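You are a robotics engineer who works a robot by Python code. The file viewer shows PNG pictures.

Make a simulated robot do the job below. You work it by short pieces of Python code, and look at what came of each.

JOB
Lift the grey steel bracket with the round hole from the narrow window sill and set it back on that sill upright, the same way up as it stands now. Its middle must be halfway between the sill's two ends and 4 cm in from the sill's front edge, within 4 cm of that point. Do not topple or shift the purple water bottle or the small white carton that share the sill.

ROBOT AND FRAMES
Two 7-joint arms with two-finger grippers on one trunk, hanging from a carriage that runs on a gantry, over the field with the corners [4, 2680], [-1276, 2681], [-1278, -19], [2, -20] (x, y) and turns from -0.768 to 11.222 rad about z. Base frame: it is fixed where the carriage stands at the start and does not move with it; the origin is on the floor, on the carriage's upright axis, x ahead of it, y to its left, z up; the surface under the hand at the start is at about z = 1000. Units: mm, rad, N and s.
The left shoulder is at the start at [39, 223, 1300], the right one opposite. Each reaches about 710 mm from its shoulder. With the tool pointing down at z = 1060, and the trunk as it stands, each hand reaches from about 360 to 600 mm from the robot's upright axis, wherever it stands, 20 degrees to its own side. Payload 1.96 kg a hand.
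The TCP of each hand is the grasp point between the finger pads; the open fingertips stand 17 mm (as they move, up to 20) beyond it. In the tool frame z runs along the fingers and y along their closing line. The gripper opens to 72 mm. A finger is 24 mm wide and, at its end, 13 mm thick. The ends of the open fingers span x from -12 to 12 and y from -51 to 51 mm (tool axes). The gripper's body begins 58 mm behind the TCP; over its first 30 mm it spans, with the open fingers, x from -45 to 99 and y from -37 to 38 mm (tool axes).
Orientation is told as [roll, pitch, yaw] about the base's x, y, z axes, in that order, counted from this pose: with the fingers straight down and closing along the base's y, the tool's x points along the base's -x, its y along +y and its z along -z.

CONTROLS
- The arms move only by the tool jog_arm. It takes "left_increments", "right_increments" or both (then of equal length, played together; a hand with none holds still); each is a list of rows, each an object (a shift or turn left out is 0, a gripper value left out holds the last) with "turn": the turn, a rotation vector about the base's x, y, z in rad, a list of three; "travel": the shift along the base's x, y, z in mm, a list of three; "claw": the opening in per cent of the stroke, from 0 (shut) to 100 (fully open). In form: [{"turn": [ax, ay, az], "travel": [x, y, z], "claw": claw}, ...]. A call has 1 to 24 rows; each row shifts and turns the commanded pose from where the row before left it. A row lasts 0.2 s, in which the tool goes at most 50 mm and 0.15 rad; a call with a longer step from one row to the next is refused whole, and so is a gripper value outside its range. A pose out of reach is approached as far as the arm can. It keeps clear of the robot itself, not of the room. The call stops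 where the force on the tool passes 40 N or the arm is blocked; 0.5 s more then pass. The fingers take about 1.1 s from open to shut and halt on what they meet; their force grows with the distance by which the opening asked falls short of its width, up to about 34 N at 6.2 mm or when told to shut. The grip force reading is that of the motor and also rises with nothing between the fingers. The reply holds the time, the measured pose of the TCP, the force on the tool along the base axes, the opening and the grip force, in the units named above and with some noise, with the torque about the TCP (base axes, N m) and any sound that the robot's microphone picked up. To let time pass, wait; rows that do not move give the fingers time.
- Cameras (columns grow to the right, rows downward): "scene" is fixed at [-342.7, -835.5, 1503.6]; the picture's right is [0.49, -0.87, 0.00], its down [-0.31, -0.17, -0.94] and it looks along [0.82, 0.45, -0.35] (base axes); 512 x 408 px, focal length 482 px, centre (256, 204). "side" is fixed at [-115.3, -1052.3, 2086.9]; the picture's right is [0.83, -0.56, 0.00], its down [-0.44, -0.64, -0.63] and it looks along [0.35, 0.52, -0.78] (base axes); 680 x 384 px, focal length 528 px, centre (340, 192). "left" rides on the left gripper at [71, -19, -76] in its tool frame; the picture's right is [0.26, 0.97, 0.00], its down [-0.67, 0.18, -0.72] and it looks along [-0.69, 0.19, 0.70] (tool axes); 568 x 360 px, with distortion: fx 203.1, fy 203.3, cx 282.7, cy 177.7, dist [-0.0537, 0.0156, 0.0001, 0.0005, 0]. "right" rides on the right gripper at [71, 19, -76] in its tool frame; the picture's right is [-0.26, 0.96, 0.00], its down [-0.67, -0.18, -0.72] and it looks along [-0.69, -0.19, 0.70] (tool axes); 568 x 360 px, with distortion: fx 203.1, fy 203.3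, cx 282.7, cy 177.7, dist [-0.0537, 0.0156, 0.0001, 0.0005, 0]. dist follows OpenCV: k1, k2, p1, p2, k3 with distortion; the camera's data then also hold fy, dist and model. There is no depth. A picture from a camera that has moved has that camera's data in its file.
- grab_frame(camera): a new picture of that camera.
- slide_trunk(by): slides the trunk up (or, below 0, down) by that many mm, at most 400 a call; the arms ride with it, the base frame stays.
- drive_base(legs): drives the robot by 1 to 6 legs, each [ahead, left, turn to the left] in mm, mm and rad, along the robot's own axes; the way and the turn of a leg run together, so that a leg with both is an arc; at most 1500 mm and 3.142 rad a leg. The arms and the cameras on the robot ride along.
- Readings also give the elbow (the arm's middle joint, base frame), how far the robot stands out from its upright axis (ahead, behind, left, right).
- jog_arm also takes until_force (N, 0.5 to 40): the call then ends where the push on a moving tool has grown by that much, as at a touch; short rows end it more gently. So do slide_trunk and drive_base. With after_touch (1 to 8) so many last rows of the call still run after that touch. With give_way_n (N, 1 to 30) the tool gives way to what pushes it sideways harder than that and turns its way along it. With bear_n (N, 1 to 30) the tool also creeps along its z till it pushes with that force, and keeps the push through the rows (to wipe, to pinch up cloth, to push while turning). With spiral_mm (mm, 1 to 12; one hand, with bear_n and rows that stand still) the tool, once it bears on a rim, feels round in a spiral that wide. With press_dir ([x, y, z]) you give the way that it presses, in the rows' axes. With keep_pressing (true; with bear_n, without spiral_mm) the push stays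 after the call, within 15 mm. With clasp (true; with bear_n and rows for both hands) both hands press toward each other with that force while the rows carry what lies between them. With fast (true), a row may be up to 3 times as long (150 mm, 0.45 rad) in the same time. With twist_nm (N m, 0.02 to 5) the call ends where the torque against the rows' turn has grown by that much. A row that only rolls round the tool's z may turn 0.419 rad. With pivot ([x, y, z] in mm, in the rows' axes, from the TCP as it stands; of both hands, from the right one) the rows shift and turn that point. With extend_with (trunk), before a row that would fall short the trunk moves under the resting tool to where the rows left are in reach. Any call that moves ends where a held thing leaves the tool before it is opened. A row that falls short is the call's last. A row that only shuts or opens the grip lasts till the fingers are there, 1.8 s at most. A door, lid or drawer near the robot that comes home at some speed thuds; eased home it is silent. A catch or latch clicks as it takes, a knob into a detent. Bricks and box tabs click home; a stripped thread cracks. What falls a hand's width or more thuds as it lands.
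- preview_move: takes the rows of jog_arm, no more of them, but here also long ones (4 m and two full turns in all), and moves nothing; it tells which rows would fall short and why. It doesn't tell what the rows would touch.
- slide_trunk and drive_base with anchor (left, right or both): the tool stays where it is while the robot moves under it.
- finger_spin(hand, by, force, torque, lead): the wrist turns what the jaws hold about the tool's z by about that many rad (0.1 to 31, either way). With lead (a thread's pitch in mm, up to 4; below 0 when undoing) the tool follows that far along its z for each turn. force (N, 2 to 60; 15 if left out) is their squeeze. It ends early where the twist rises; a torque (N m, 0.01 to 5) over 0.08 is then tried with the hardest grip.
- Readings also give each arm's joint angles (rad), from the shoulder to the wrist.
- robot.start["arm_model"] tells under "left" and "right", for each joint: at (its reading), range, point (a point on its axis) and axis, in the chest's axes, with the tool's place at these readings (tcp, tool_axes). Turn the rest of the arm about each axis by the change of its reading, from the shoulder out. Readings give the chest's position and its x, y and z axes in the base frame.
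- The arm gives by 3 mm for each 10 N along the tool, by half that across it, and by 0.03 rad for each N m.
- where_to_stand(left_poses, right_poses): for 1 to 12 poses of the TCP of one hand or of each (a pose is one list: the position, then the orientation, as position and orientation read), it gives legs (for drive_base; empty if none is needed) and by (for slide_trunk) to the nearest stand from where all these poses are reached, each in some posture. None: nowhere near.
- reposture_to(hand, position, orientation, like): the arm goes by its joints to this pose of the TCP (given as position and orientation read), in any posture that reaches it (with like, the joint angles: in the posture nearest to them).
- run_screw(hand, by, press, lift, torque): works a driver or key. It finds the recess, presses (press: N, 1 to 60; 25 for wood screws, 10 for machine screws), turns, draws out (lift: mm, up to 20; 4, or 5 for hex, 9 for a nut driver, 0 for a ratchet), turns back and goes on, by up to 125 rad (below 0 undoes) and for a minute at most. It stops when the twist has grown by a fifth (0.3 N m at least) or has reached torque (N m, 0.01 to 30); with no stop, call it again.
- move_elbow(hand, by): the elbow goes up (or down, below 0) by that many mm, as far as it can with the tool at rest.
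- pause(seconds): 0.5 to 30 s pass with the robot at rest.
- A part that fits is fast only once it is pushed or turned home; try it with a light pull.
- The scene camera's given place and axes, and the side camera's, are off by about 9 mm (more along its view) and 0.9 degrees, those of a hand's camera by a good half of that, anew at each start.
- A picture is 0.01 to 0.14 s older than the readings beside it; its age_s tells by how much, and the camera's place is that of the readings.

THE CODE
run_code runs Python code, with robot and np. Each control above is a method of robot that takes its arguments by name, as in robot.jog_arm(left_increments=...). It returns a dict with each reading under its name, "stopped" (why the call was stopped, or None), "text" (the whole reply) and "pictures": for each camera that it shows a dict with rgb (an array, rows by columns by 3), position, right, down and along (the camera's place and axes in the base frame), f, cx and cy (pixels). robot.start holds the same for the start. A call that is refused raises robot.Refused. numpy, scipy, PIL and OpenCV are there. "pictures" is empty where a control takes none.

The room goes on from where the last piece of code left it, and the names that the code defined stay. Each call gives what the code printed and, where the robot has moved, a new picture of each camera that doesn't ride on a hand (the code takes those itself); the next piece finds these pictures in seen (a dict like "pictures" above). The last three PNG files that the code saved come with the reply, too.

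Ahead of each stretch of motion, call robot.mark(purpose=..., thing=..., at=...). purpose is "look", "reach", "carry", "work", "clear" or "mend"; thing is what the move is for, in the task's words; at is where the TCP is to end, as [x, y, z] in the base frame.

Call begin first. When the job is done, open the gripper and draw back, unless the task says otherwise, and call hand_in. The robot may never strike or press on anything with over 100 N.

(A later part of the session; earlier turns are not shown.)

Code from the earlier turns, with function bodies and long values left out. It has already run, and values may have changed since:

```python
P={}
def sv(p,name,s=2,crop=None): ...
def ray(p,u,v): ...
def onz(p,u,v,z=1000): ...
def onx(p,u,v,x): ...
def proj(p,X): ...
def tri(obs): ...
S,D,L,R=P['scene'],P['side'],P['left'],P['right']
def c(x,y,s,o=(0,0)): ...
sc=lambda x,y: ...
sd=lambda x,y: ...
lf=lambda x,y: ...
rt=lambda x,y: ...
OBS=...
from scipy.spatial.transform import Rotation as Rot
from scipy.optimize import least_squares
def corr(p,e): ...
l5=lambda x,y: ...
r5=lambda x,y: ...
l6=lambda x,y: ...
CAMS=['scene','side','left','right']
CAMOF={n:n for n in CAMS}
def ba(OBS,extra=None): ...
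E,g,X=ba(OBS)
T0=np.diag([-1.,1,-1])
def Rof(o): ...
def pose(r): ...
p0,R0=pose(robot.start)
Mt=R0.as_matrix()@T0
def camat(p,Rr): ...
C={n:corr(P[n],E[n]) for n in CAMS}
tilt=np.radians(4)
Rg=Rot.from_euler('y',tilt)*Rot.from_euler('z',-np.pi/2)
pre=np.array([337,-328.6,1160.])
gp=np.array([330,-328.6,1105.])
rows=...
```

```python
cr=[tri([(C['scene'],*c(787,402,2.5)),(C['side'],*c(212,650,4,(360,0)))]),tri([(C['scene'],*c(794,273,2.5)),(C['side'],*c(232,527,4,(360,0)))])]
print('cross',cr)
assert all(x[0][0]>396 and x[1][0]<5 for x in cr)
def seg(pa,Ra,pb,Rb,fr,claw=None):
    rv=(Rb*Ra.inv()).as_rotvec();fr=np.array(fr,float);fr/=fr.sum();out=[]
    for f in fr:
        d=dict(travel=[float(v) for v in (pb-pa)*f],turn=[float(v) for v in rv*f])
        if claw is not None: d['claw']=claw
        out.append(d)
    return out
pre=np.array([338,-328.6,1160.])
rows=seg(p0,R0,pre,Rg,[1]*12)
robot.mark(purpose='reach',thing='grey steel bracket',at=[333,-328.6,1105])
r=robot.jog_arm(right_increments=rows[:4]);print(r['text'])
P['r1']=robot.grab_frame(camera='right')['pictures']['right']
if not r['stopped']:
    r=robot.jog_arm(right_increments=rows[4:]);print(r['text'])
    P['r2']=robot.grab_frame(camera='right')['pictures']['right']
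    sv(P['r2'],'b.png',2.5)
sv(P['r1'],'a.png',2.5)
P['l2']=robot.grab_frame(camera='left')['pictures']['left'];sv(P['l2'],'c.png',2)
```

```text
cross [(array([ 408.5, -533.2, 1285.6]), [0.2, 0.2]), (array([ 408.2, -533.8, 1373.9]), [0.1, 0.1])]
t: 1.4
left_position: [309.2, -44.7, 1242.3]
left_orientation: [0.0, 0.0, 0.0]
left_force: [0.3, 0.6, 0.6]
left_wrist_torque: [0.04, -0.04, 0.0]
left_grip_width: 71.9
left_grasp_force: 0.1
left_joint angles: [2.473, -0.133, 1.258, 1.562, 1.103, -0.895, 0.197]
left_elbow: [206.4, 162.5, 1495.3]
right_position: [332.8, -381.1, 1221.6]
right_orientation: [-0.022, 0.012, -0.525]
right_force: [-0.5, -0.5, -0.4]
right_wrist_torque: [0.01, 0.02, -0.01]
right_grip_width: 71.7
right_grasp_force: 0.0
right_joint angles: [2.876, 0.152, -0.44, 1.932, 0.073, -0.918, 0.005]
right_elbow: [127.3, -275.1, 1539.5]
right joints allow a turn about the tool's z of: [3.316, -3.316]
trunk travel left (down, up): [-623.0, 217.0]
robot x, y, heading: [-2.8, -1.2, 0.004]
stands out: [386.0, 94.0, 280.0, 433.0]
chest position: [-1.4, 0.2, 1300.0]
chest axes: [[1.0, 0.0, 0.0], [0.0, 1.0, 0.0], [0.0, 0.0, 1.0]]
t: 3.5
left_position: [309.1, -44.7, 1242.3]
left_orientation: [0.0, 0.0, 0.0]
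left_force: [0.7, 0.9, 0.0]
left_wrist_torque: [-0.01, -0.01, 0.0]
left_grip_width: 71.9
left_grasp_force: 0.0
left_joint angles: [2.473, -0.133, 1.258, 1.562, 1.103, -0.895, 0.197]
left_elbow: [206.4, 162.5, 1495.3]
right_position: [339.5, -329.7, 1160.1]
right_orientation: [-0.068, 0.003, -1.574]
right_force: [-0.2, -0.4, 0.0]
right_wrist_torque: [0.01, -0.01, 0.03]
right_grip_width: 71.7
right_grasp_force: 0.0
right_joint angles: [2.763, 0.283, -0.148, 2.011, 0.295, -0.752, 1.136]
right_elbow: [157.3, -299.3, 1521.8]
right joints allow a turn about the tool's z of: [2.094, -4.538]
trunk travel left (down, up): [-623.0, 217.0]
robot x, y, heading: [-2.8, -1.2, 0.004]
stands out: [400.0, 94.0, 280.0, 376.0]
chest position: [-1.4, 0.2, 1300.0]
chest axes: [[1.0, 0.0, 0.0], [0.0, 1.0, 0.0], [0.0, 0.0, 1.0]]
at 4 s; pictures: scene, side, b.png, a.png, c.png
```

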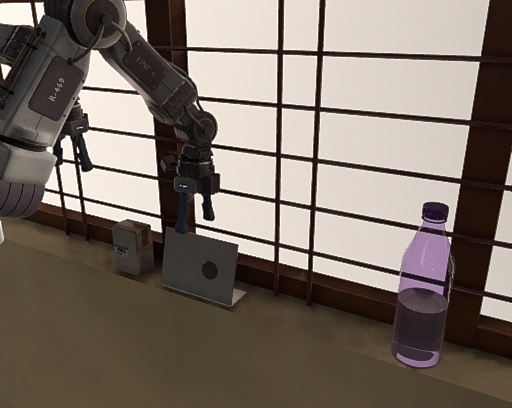

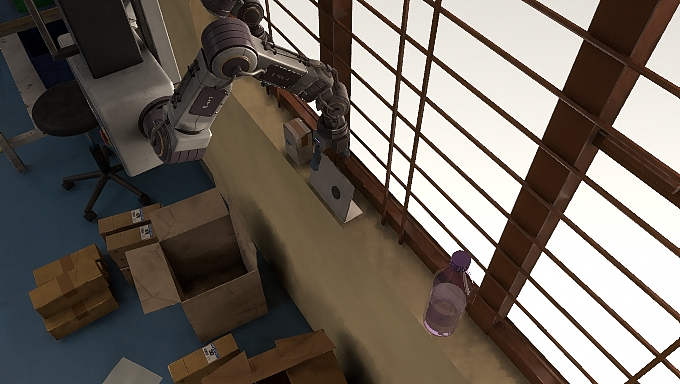

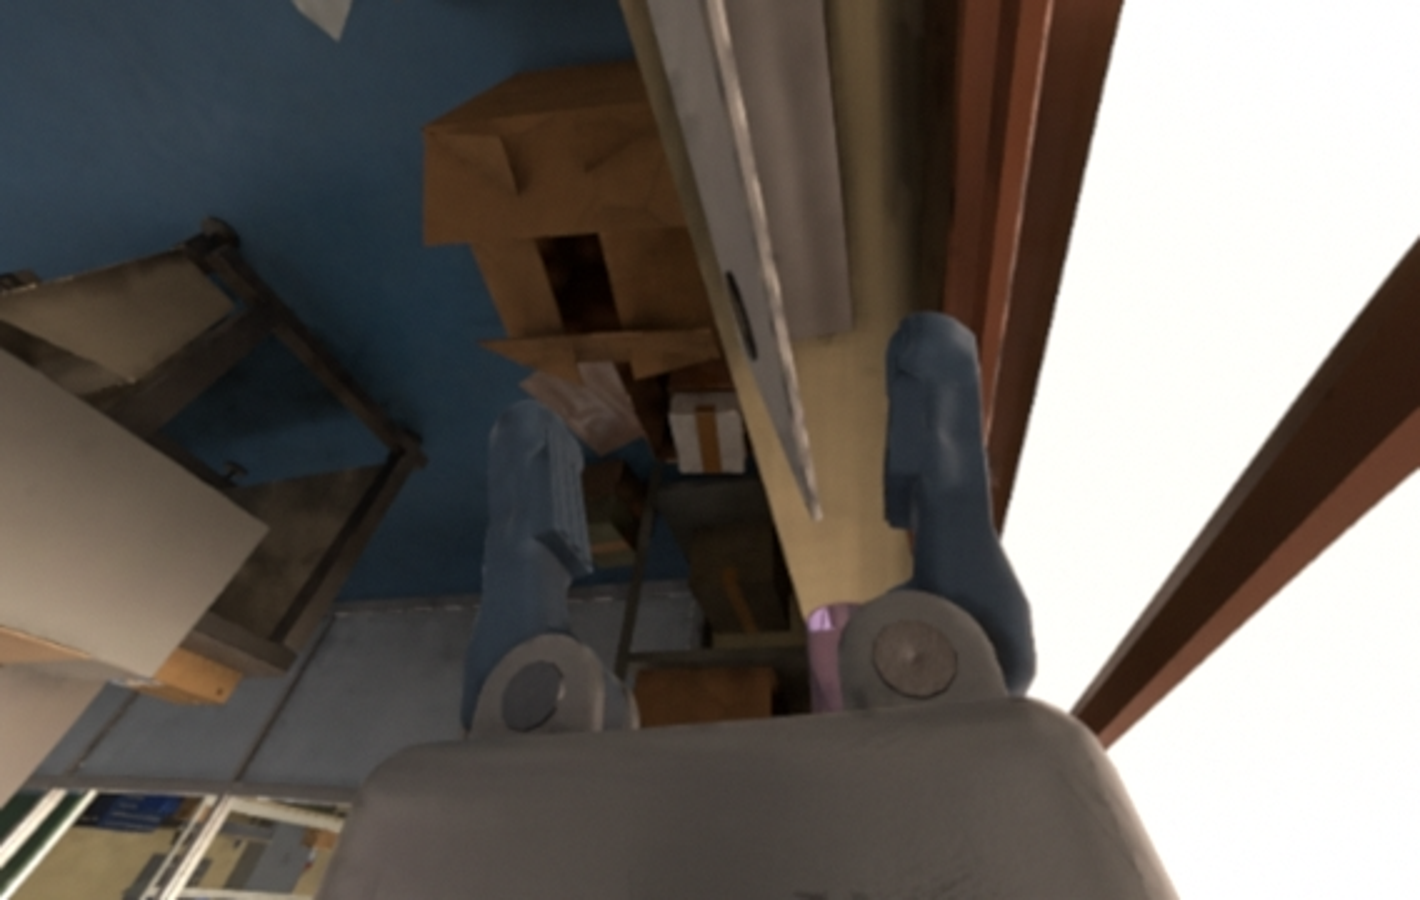

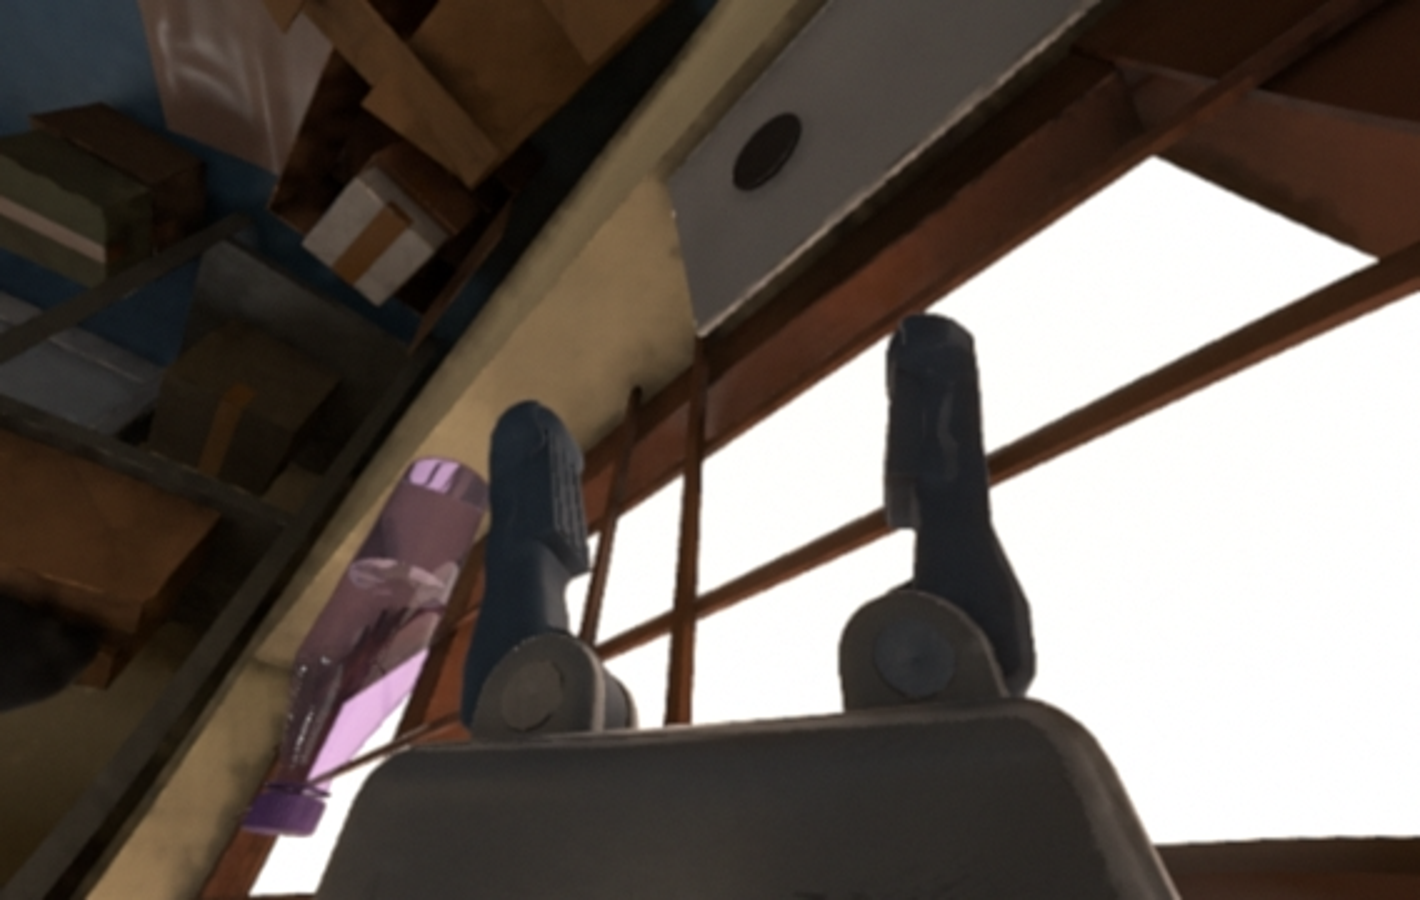

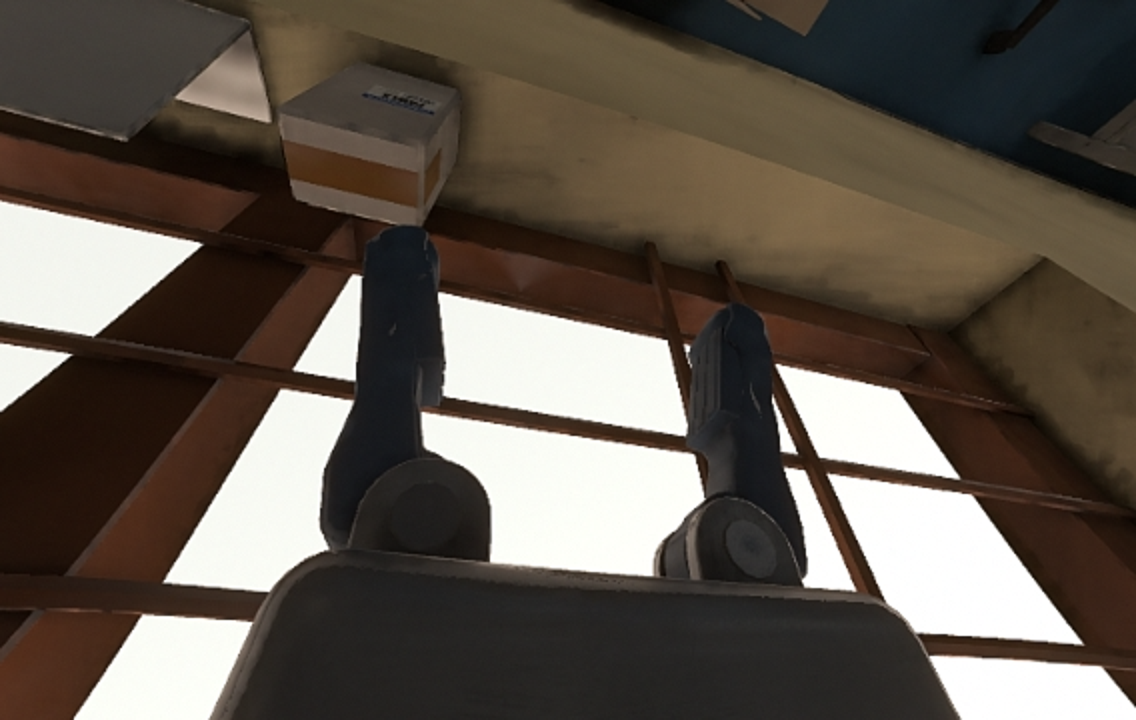

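```python
def enh(p,g=0.65): return (255*(p['rgb']/255.)**g).astype(np.uint8)
sv(enh(P['r1']),'a.png',10,(60,220,160,310));sv(enh(P['r1']),'b.png',6,(220,30,360,180));sv(P['r2'],'c.png',5,(240,0,400,230))
q=corr(P['r1'],E['right'])
for y in(-1326,-1426,-1526,-2020): print(y,proj(q,[308.5,y,1000.8]))
```

```text
-1326 [105.838 256.322]
-1426 [100.525 263.114]
-1526 [ 95.861 269.062]
-2020 [ 79.134 290.211]
at 4 s; pictures: a.png, b.png, c.png
```

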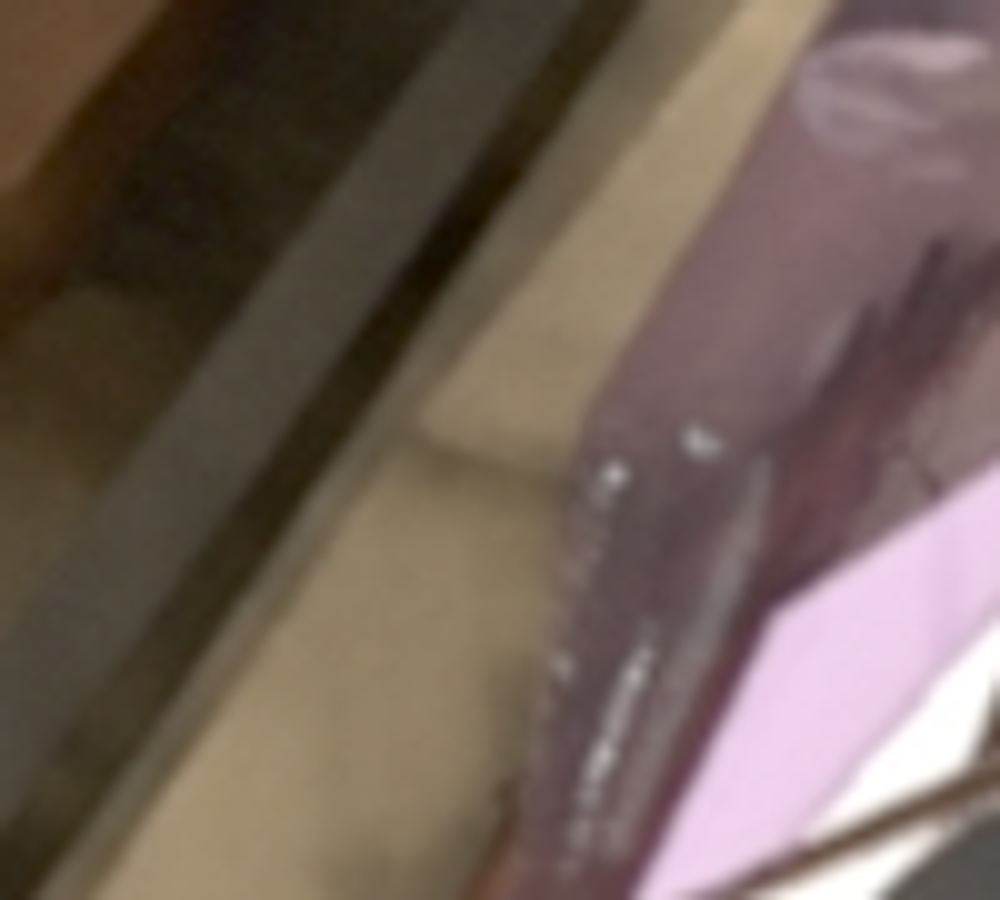

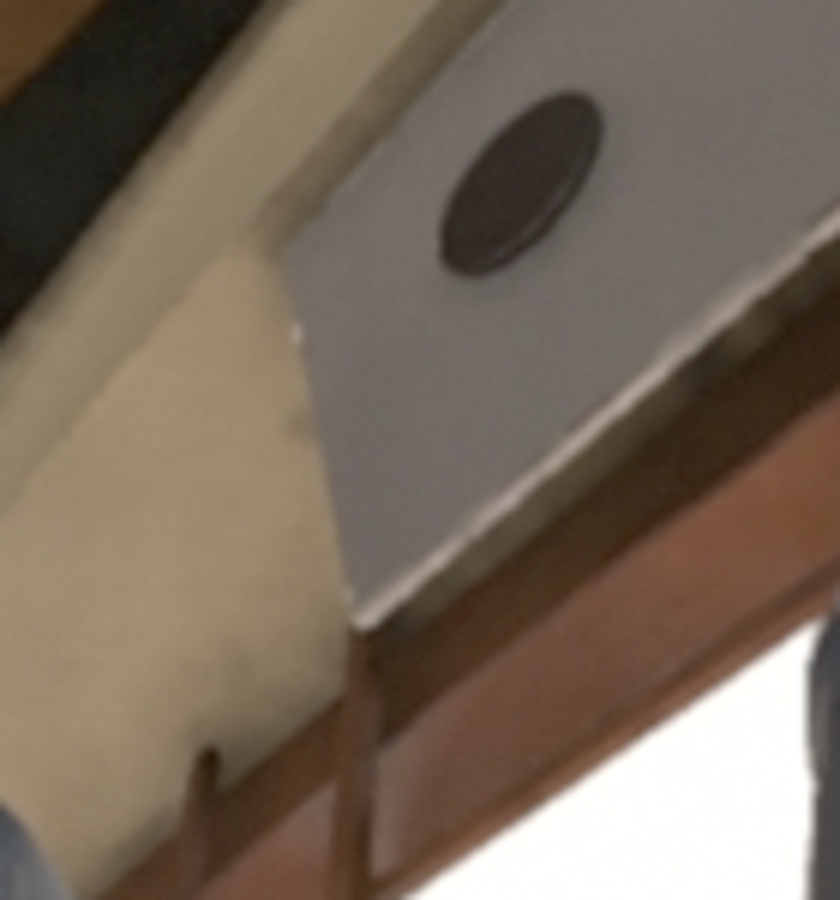

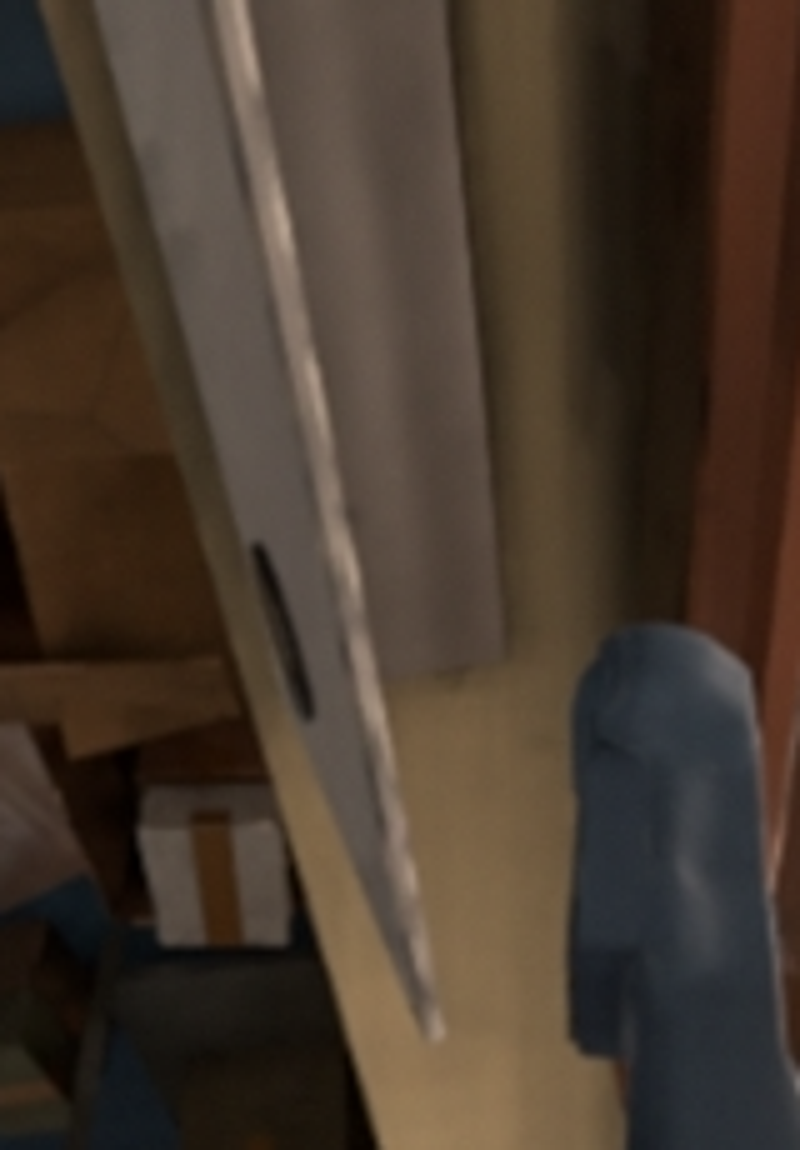

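```python
CAMOF['r1']='right';CAMOF['r2']='right'
a1=lambda x,y:('r1',)+c(x,y,10,(60,220));b1=lambda x,y:('r1',)+c(x,y,6,(220,30));c2=lambda x,y:('r2',)+c(x,y,5,(240,0))
OBS['endF2']=[a1(400,432)]
OBS['TR']+= [b1(357,625),c2(435,1040)]
OBS['BR']+= [b1(281,250)]
OBS['FR']+= [c2(507,660)]
OBS['bar4']+=[b1(207,747)]
OBS['hole']+=[b1(521,184),c2(284,629)]
OBS['e11']=[b1(100,392)];OBS['e12']=[c2(42,0)];OBS['e13']=[c2(381,1145)];OBS['e14']=[c2(270,785)]
E,g,X=ba(OBS)
print('middle',(X['endF'][1]+X['endF2'][1])/2)
q=corr(P['r2'],E['right'])
for uv in[(215,0),(250,0),(318,500),(345,500)]: print(onz(q,*c2(*uv)[1:],X['TR'][2]))
print('front',onz(q,*c2(93,0)[1:],g[0]+1),'footback',onz(q,*c2(447,0)[1:],g[0]+3))
```

```text
cost 48.417319176141845 dof 78 z,xe,slope [1000.124  311.939    0.003] [2.505 0.987 0.003]
scene [ 4.074 -3.779 -0.274  0.001 -0.002 -0.008]
side [-1.145  0.765  2.698 -0.002 -0.005 -0.002]
left [-0.385  2.636  6.063 -0.007  0.001 -0.001]
right [-0.934 -2.103 -1.488  0.005 -0.002  0.   ]
TL [ 353.6 -243.7 1119.8] [0.9 1.  2.2]
TR [ 353.2 -412.8 1120.7] [0.7 0.7 2.2]
BL [ 322.8 -244.5 1000.2] [1.  1.  2.5]
BR [ 322.8 -413.1 1001. ] [1.  0.8 2.6]
FR [ 381.2 -413.5 1002.9] [0.9 0.9 2.6]
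bar3 [ 402.2 -469.8 1000.6] [1.2 1.2 2.6]
bar4 [ 402.2 -538.7 1000.3] [1.2 1.3 2.6]
bar1 [ 403.    56.1 1000. ] [1.7 2.5 2.7]
bar2 [403.1 126.9 999.8] [1.9 3.2 2.7]
hole [ 335.7 -358.1 1060.4] [0.8 0.6 2.5]
FL [ 381.3 -244.3 1001.9] [1.2 1.2 2.6]
endF [ 314.3  416.3 1000.1] [2.4 6.8 2.7]
endB [ 412.6  416.4 1000.1] [3.2 6.9 2.7]
e1 [ 313.6  143.5 1000.1] [1.7 3.4 2.7]
e2 [ 312.7 -186.3 1000.1] [1.  1.6 2.7]
e3 [ 312.5 -416.3 1000.4] [1.  1.2 2.7]
e4 [ 312.7 -253.7 1000.2] [1.  1.3 2.7]
e5 [ 311.  -973.  1000.3] [2.1 5.8 2.7]
e6 [ 312.2 -418.5 1000.3] [1.  1.8 2.6]
e7 [ 312.7 -169.7  999.5] [1.1 2.4 2.6]
e8 [ 313.   -50.7 1000. ] [1.3 3.4 2.7]
e9 [ 312.  -419.8  999.9] [1.  2.3 2.7]
e10 [ 310.7 -878.2  998.7] [1.9 3.1 2.6]
endF2 [  309.5 -1425.8  1000.1] [ 3.4 17.3  2.7]
e11 [ 312.1 -468.8 1000.1] [1.  1.5 2.7]
e12 [ 312.7 -258.8 1000. ] [0.9 1.1 2.7]
e13 [ 311.5 -655.5 1000.1] [1.3 4.3 2.7]
e14 [ 311.8 -444.6 1000.3] [1.  1.7 2.7]
middle -504.76921227212097
[ 353.05  -261.322 1120.749]
[ 355.925 -262.1   1120.749]
[ 352.633 -307.038 1120.749]
[ 355.609 -307.745 1120.749]
front [ 321.953 -261.265 1001.124] footback [ 381.704 -277.221 1003.124]
at 4 s; pictures: none, as the robot has not moved
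```

```python
def show(r):
    print(r['stopped'],{k:r[k] for k in r if k.startswith('right_') or k in('t','stands out')})
    for ln in r['text'].splitlines():
        if not ln.startswith(('left','right','t:','trunk','robot x','stands','chest')): print('  >>',ln)
cmd=pre.copy()
robot.mark(purpose='reach',thing='grey steel bracket',at=[331,-329,1103])
g1=np.array([334.5,-328.2,1103.]);g2=np.array([330.2,-328.2,1103.])
rows=seg(cmd,Rg,g1,Rg,[2,3,3,2])
for cl in(80,62,46,32,18): rows+=seg(g1,Rg,g1+(g2-g1)/5,Rg,[1],claw=cl)
rows+=[dict(claw=0)]
r=robot.jog_arm(right_increments=rows);show(r);cmd=g2.copy()
P['r3']=robot.grab_frame(camera='right')['pictures']['right'];sv(P['r3'],'a.png',2)
P['l3']=robot.grab_frame(camera='left')['pictures']['left'];sv(P['l3'],'b.png',4,(0,0,260,170))
sv(robot.grab_frame(camera='scene')['pictures']['scene'],'c.png',4,(90,110,330,330))
```

```text
None {'t': 8.2, 'right_position': [330.2, -327.6, 1102.6], 'right_orientation': [-0.068, 0.003, -1.574], 'right_force': [0.1, 1.0, -0.5], 'right_wrist_torque': [0.02, 0.0, -0.01], 'right_grip_width': 4.0, 'right_grasp_force': 31.7, 'right_joint angles': [2.615, 0.332, -0.14, 2.058, 0.267, -0.553, 1.152], 'right_elbow': [184.7, -313.8, 1499.0], 'stands out': [391.0, 94.0, 280.0, 373.0]}
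at 8 s; pictures: scene, side, a.png, b.png, c.png
```

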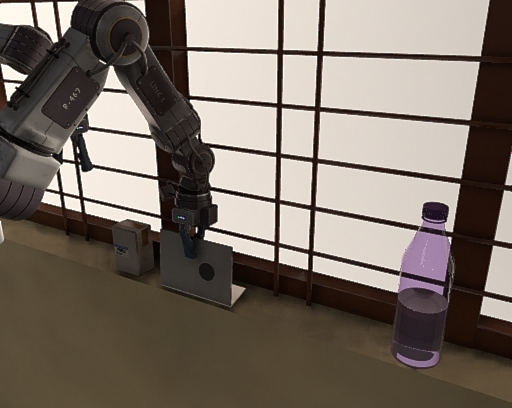

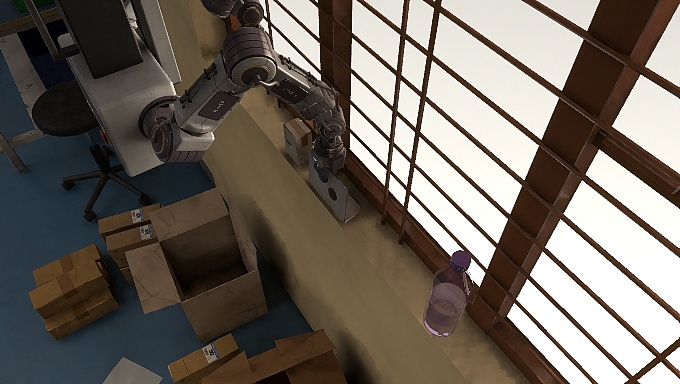

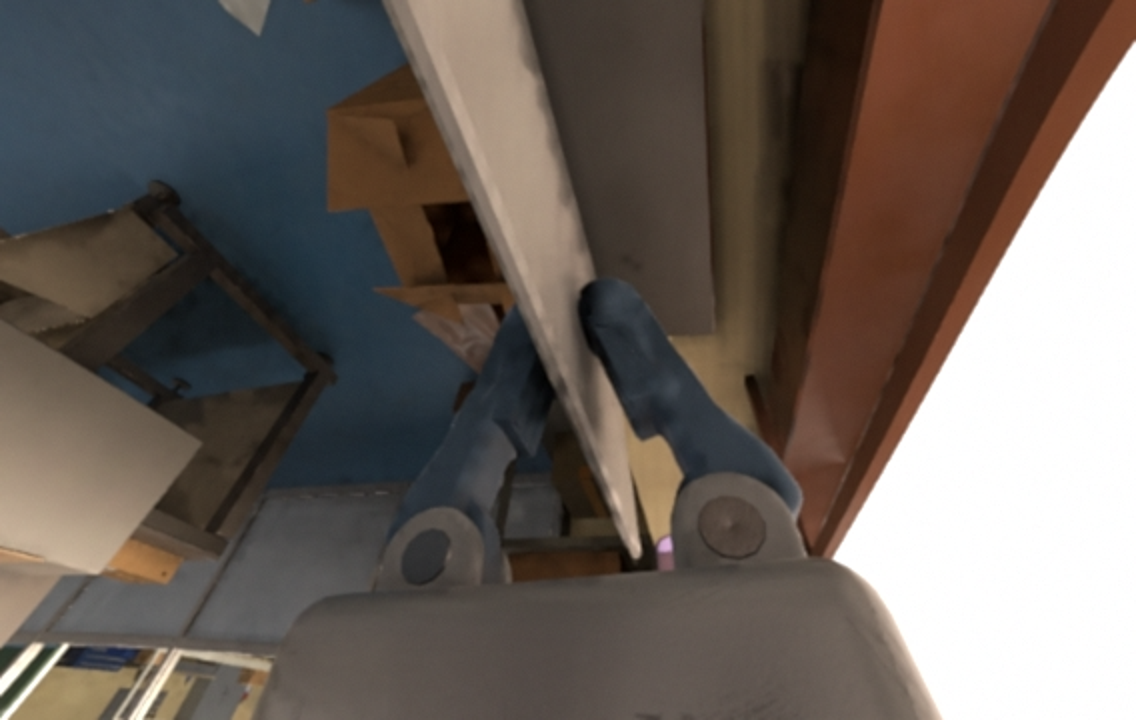

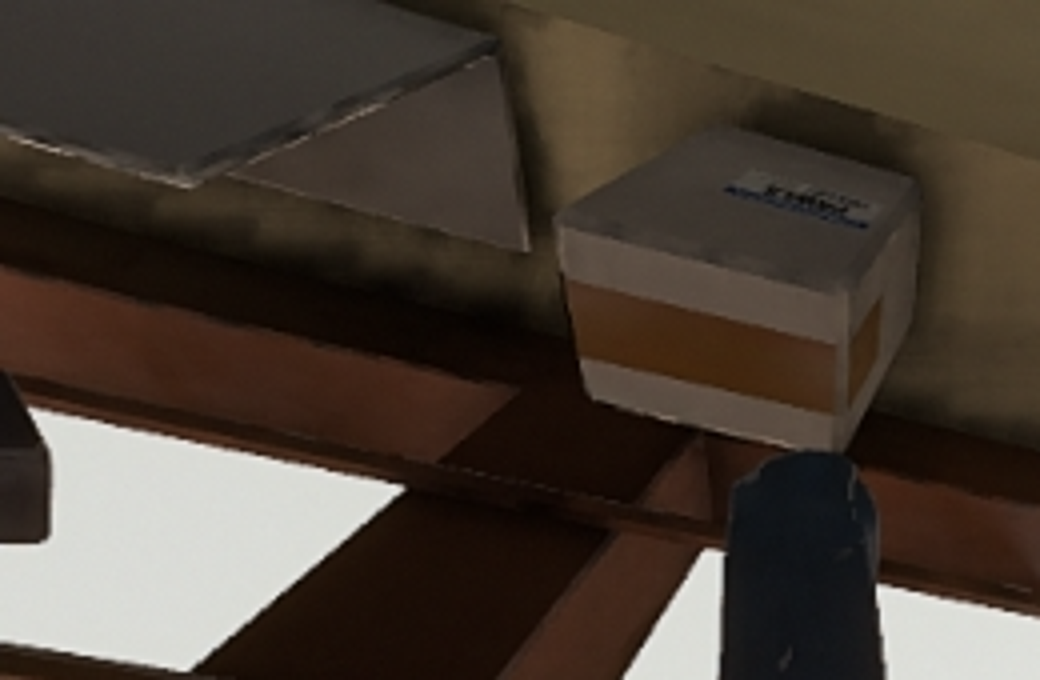

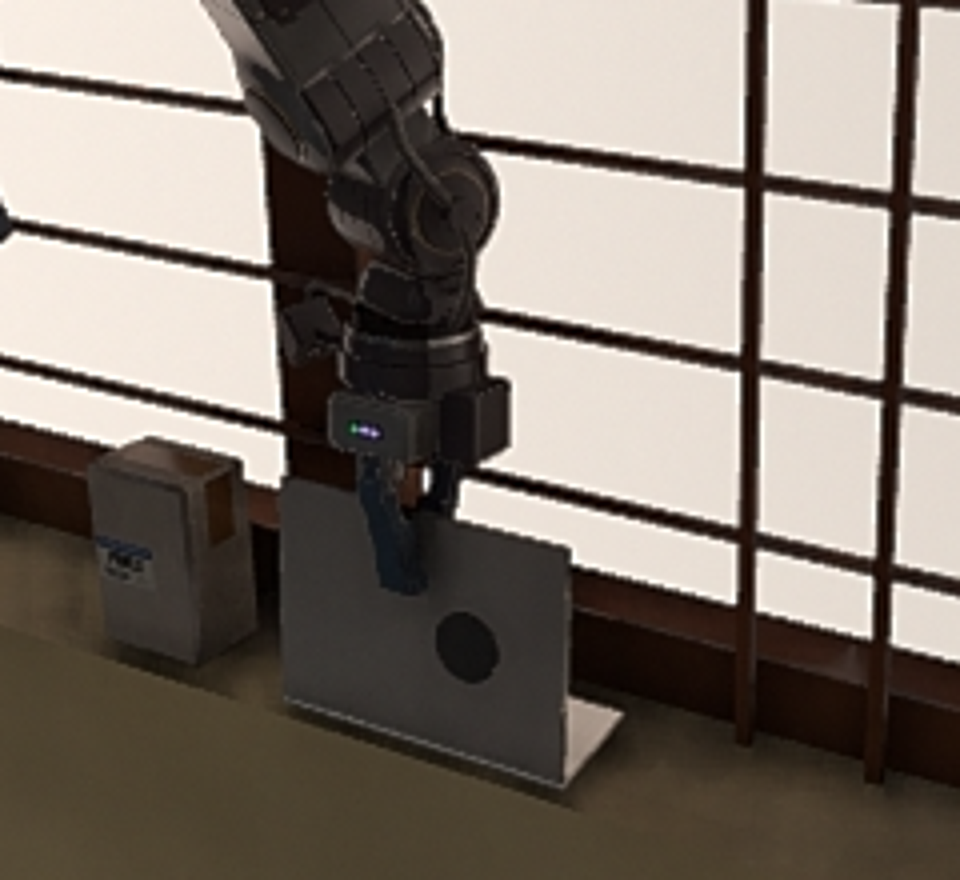

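```python
robot.mark(purpose='carry',thing='grey steel bracket',at=[331,-504,1103])
def path(pts,claws=None):
    global cmd
    rows=[]
    for i,p in enumerate(pts):
        p=np.array(p,float);d=dict(travel=[float(v) for v in p-cmd]);cmd=p
        if claws is not None and claws[i] is not None: d['claw']=claws[i]
        rows.append(d)
    return rows
x=330.2
r=robot.jog_arm(right_increments=path([(x,-328.2,1111),(x,-330,1126),(x,-337,1143),(x,-353,1156),(x,-378,1162),(x,-408,1163),(x,-438,1161),(x,-465,1155),(x,-486,1145),(x,-499,1132),(x,-504,1120)]));show(r)
P['r4']=robot.grab_frame(camera='right')['pictures']['right'];sv(P['r4'],'a.png',2)
P['s4']=robot.grab_frame(camera='scene')['pictures']['scene'];sv(P['s4'],'b.png',4,(170,120,410,360))
P['d4']=robot.grab_frame(camera='side')['pictures']['side'];sv(P['d4'],'c.png',5,(300,120,480,300))
```

```text
None {'t': 11.0, 'right_position': [329.7, -503.7, 1121.2], 'right_orientation': [-0.068, 0.004, -1.571], 'right_force': [-0.5, -1.3, -2.7], 'right_wrist_torque': [0.0, 0.02, -0.03], 'right_grip_width': 4.0, 'right_grasp_force': 31.6, 'right_joint angles': [2.552, 0.543, -0.501, 1.581, 0.223, -0.831, 0.7], 'right_elbow': [175.7, -369.5, 1467.4], 'stands out': [393.0, 94.0, 280.0, 553.0]}
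at 11 s; pictures: scene, side, a.png, b.png, c.png
```

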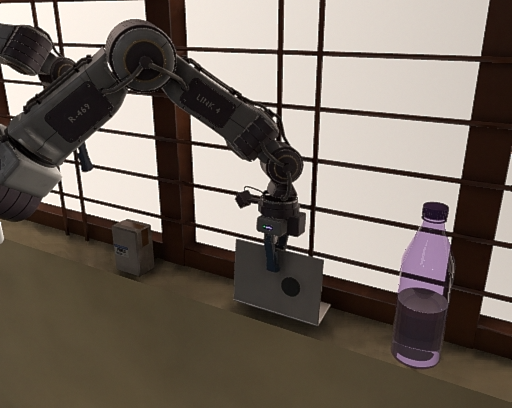

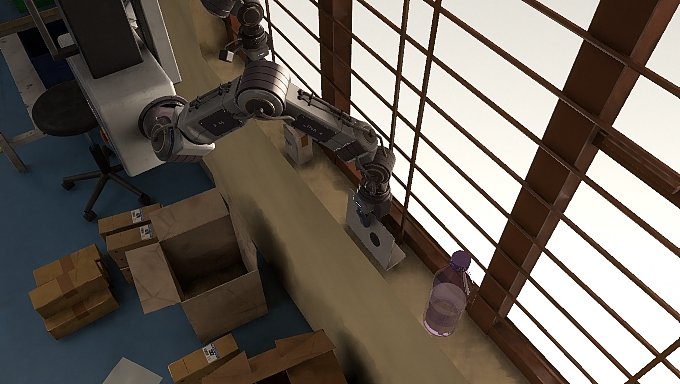

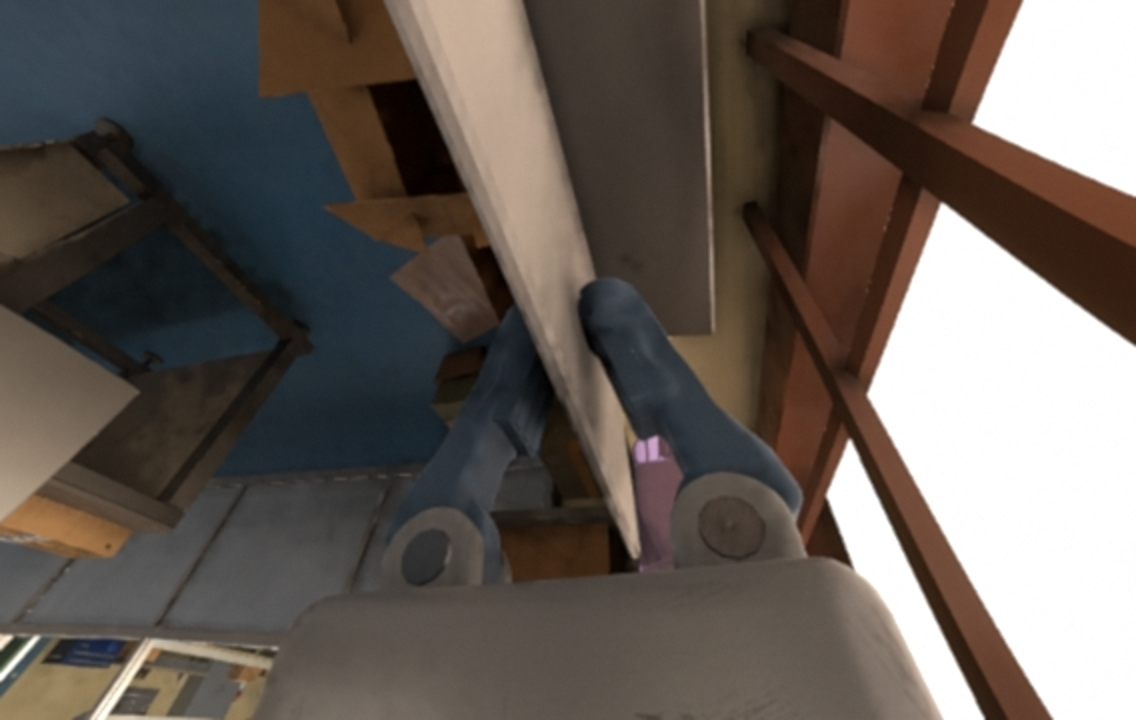

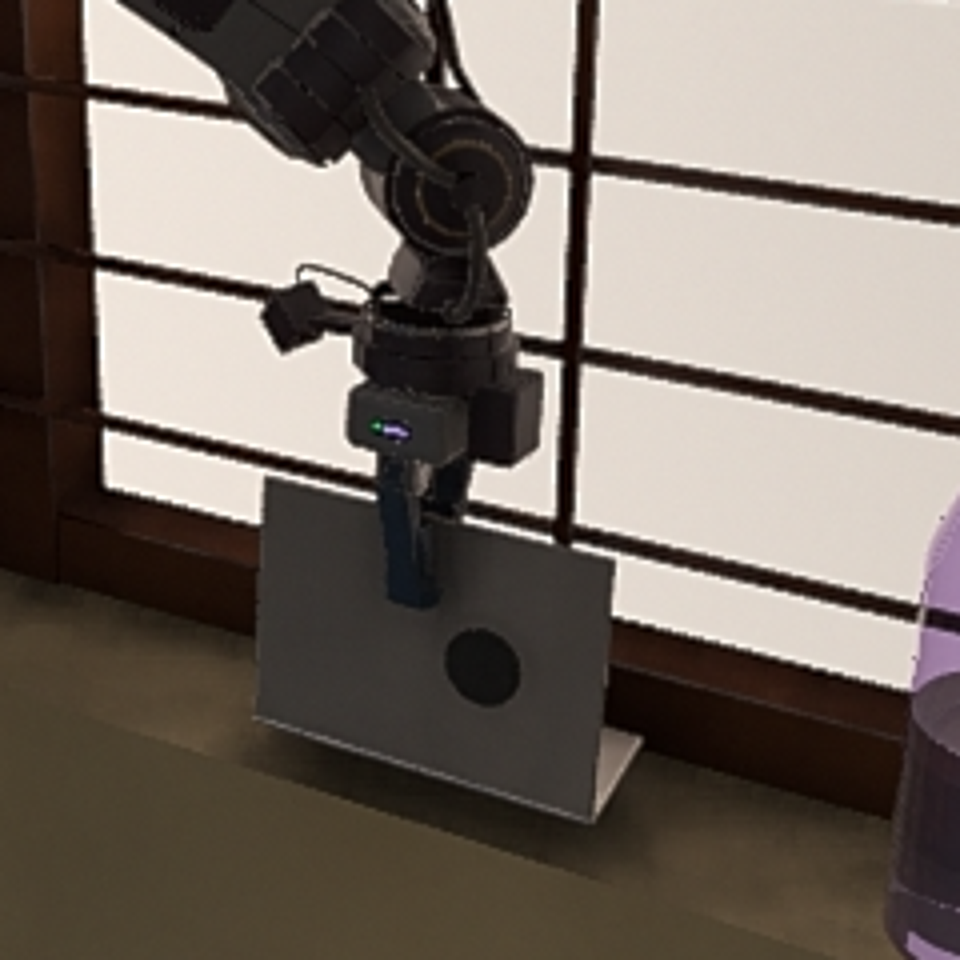

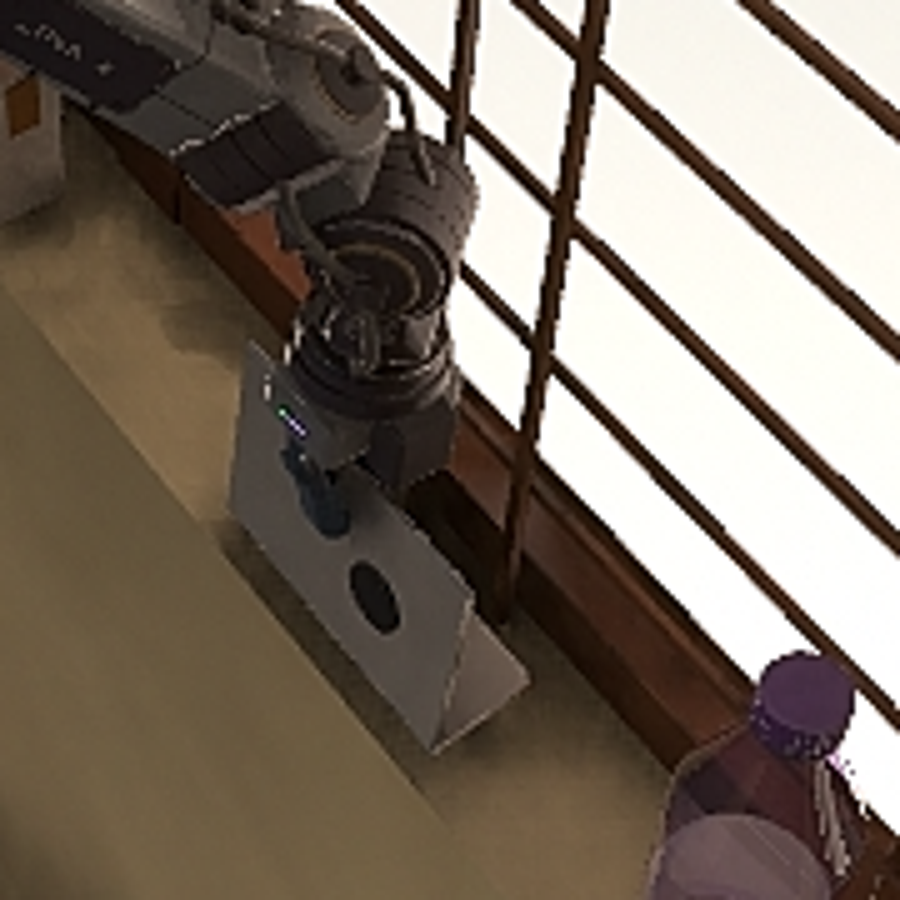

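```python
cs,cd=corr(P['s4'],E['scene']),corr(P['d4'],E['side'])
br=tri([(cs,*c(592,823,4,(170,120))),(cd,*c(434,752,5,(300,120)))]);bl=tri([(cs,*c(254,720,4,(170,120))),(cd,*c(230,512,5,(300,120)))])
print(br,bl)
assert br[0][0]>318 and bl[0][0]>318
r=robot.jog_arm(right_increments=path([(331.2,-504.3,1112),(331.7,-504.3,1106),(331.7,-504.3,1103),(331.7,-504.3,1101.5),(331.7,-504.3,1100.3)]),until_force=4);show(r)
```

```text
(array([ 320.2, -591.3, 1023.9]), [0.1, 0.1]) (array([ 320. , -423.3, 1021.7]), [1.5, 1.5])
stopped in row 5 (right hand): the force on the tool changed by as much as was asked; the commanded pose now lies on the row's line, as far along as the tool got {'t': 12.9, 'right_position': [331.4, -502.8, 1101.9], 'right_orientation': [-0.069, 0.003, -1.575], 'right_force': [0.7, -0.2, -2.8], 'right_wrist_torque': [0.02, 0.03, -0.02], 'right_grip_width': 4.0, 'right_grasp_force': 31.9, 'right_joint angles': [2.503, 0.565, -0.476, 1.576, 0.216, -0.789, 0.71], 'right_elbow': [185.9, -371.6, 1455.7], 'stands out': [395.0, 94.0, 280.0, 552.0]}
  >> stopped in row 5 (right hand): the force on the tool changed by as much as was asked; the commanded pose now lies on the row's line, as far along as the tool got
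at 13 s; pictures: scene, side
```

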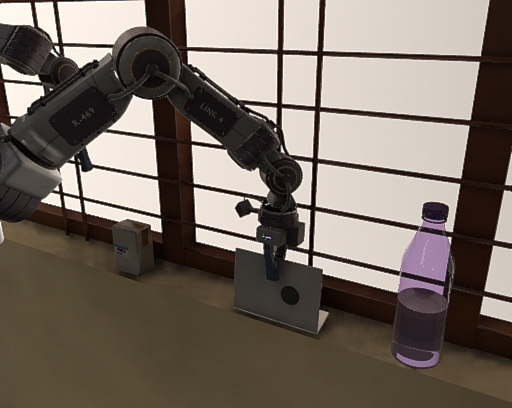

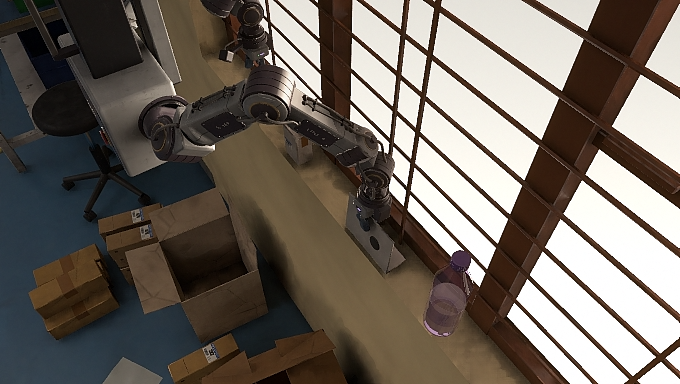

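```python
robot.mark(purpose='clear',thing='grey steel bracket',at=[300,-500,1230])
r=robot.jog_arm(right_increments=[dict(claw=cl) for cl in(14,24,35,46,57,68,80,100)]);show(r)
P['r5']=robot.grab_frame(camera='right')['pictures']['right'];sv(P['r5'],'a.png',2)
P['s5']=robot.grab_frame(camera='scene')['pictures']['scene'];sv(P['s5'],'b.png',4,(170,120,410,360))
```

```text
None {'t': 16.2, 'right_position': [331.6, -503.3, 1102.0], 'right_orientation': [-0.069, 0.003, -1.575], 'right_force': [0.0, 0.3, -0.1], 'right_mean force': [0.23, 0.26, -0.2], 'right_wrist_torque': [-0.02, 0.0, 0.02], 'right_grip_width': 71.7, 'right_grasp_force': 0.1, 'right_joint angles': [2.503, 0.567, -0.476, 1.574, 0.216, -0.789, 0.71], 'right_elbow': [187.5, -371.2, 1454.6], 'stands out': [395.0, 94.0, 280.0, 552.0]}
at 16 s; pictures: scene, side, a.png, b.png
```

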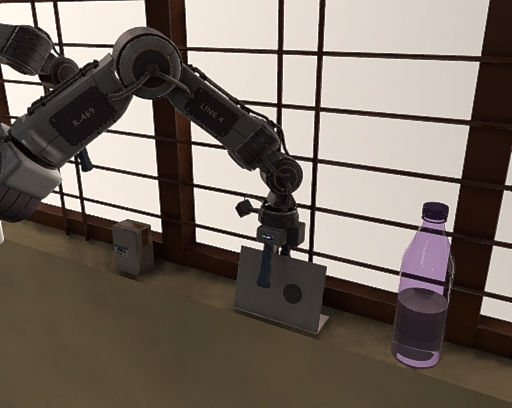

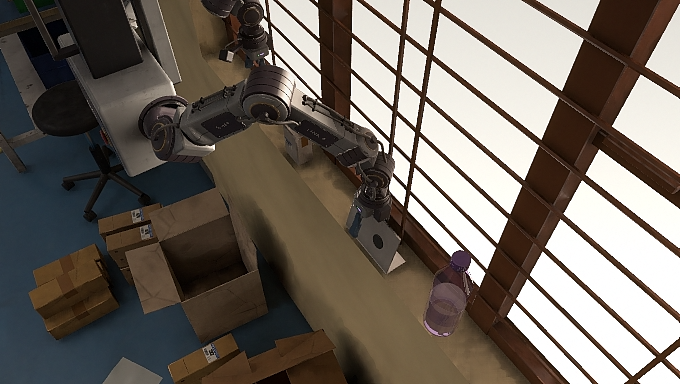

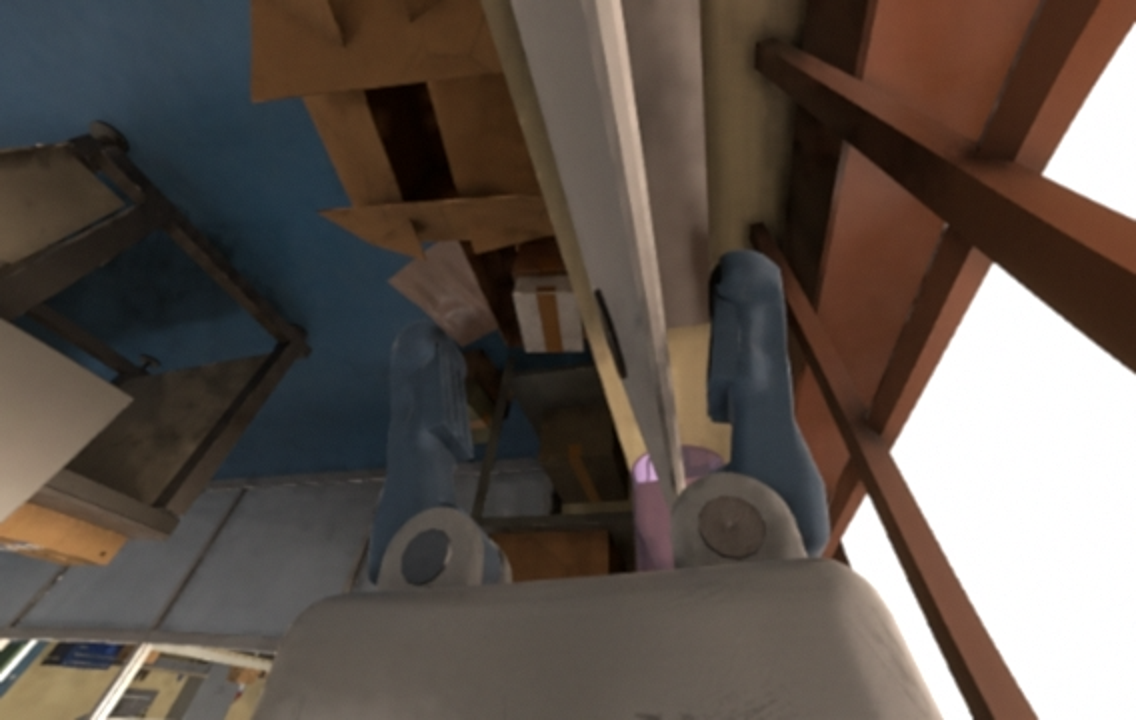

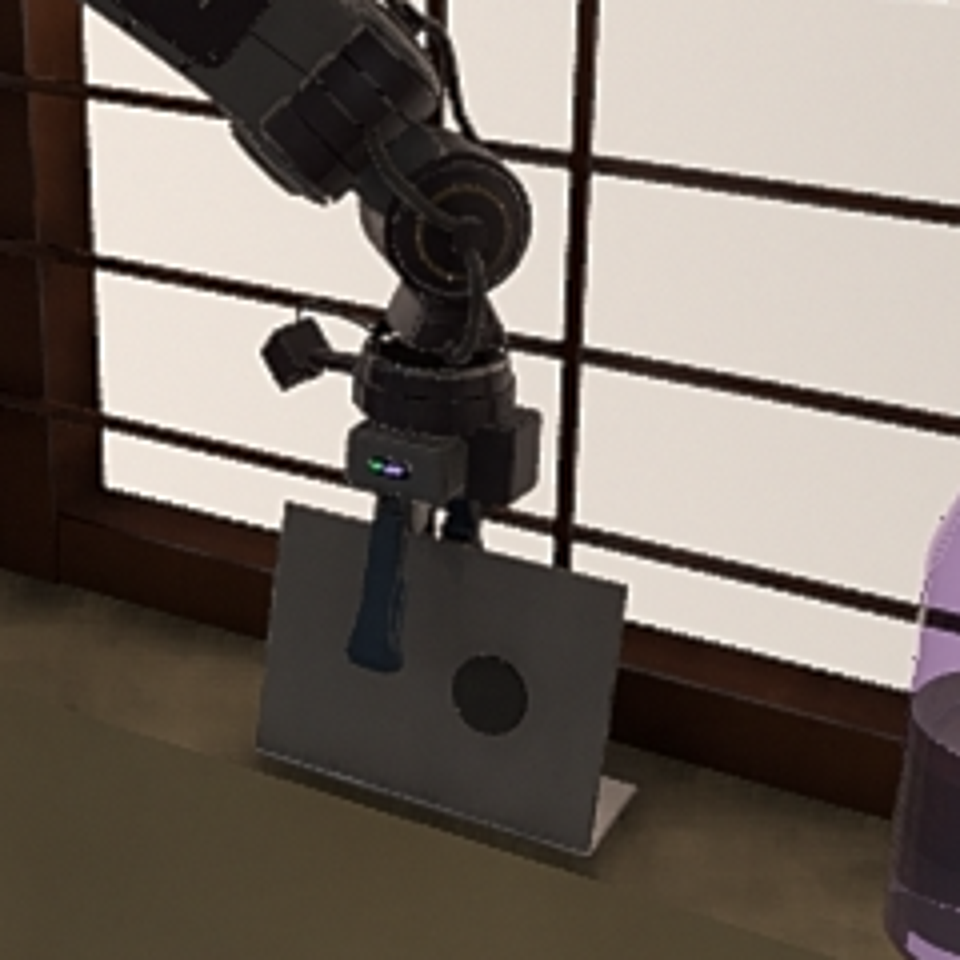

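```python
robot.mark(purpose='clear',thing='grey steel bracket',at=[290,-503,1250])
cmd=np.array([331.6,-503.3,1102.])
r=robot.jog_arm(right_increments=path([(331.6,-503.3,1113),(331.4,-503.3,1134),(330,-503.3,1162),(322,-503.3,1192),(309,-503.3,1219),(297,-503.3,1239),(290,-503.3,1250)]));show(r)
for n in CAMS: P[n+'F']=robot.grab_frame(camera=n)['pictures'][n]
sv(P['rightF'],'a.png',2);sv(P['sceneF'],'b.png',4,(170,120,410,360));sv(P['sideF'],'c.png',5,(300,120,480,300))
```

```text
None {'t': 18.2, 'right_position': [290.5, -504.4, 1251.1], 'right_orientation': [-0.066, 0.003, -1.573], 'right_force': [-0.3, 0.6, 0.4], 'right_wrist_torque': [0.0, -0.01, 0.02], 'right_grip_width': 71.7, 'right_grasp_force': 0.1, 'right_joint angles': [2.871, 0.337, -0.682, 1.635, 0.279, -1.121, 0.579], 'right_elbow': [121.8, -325.3, 1525.1], 'stands out': [355.0, 94.0, 280.0, 552.0]}
at 18 s; pictures: scene, side, a.png, b.png, c.png
```

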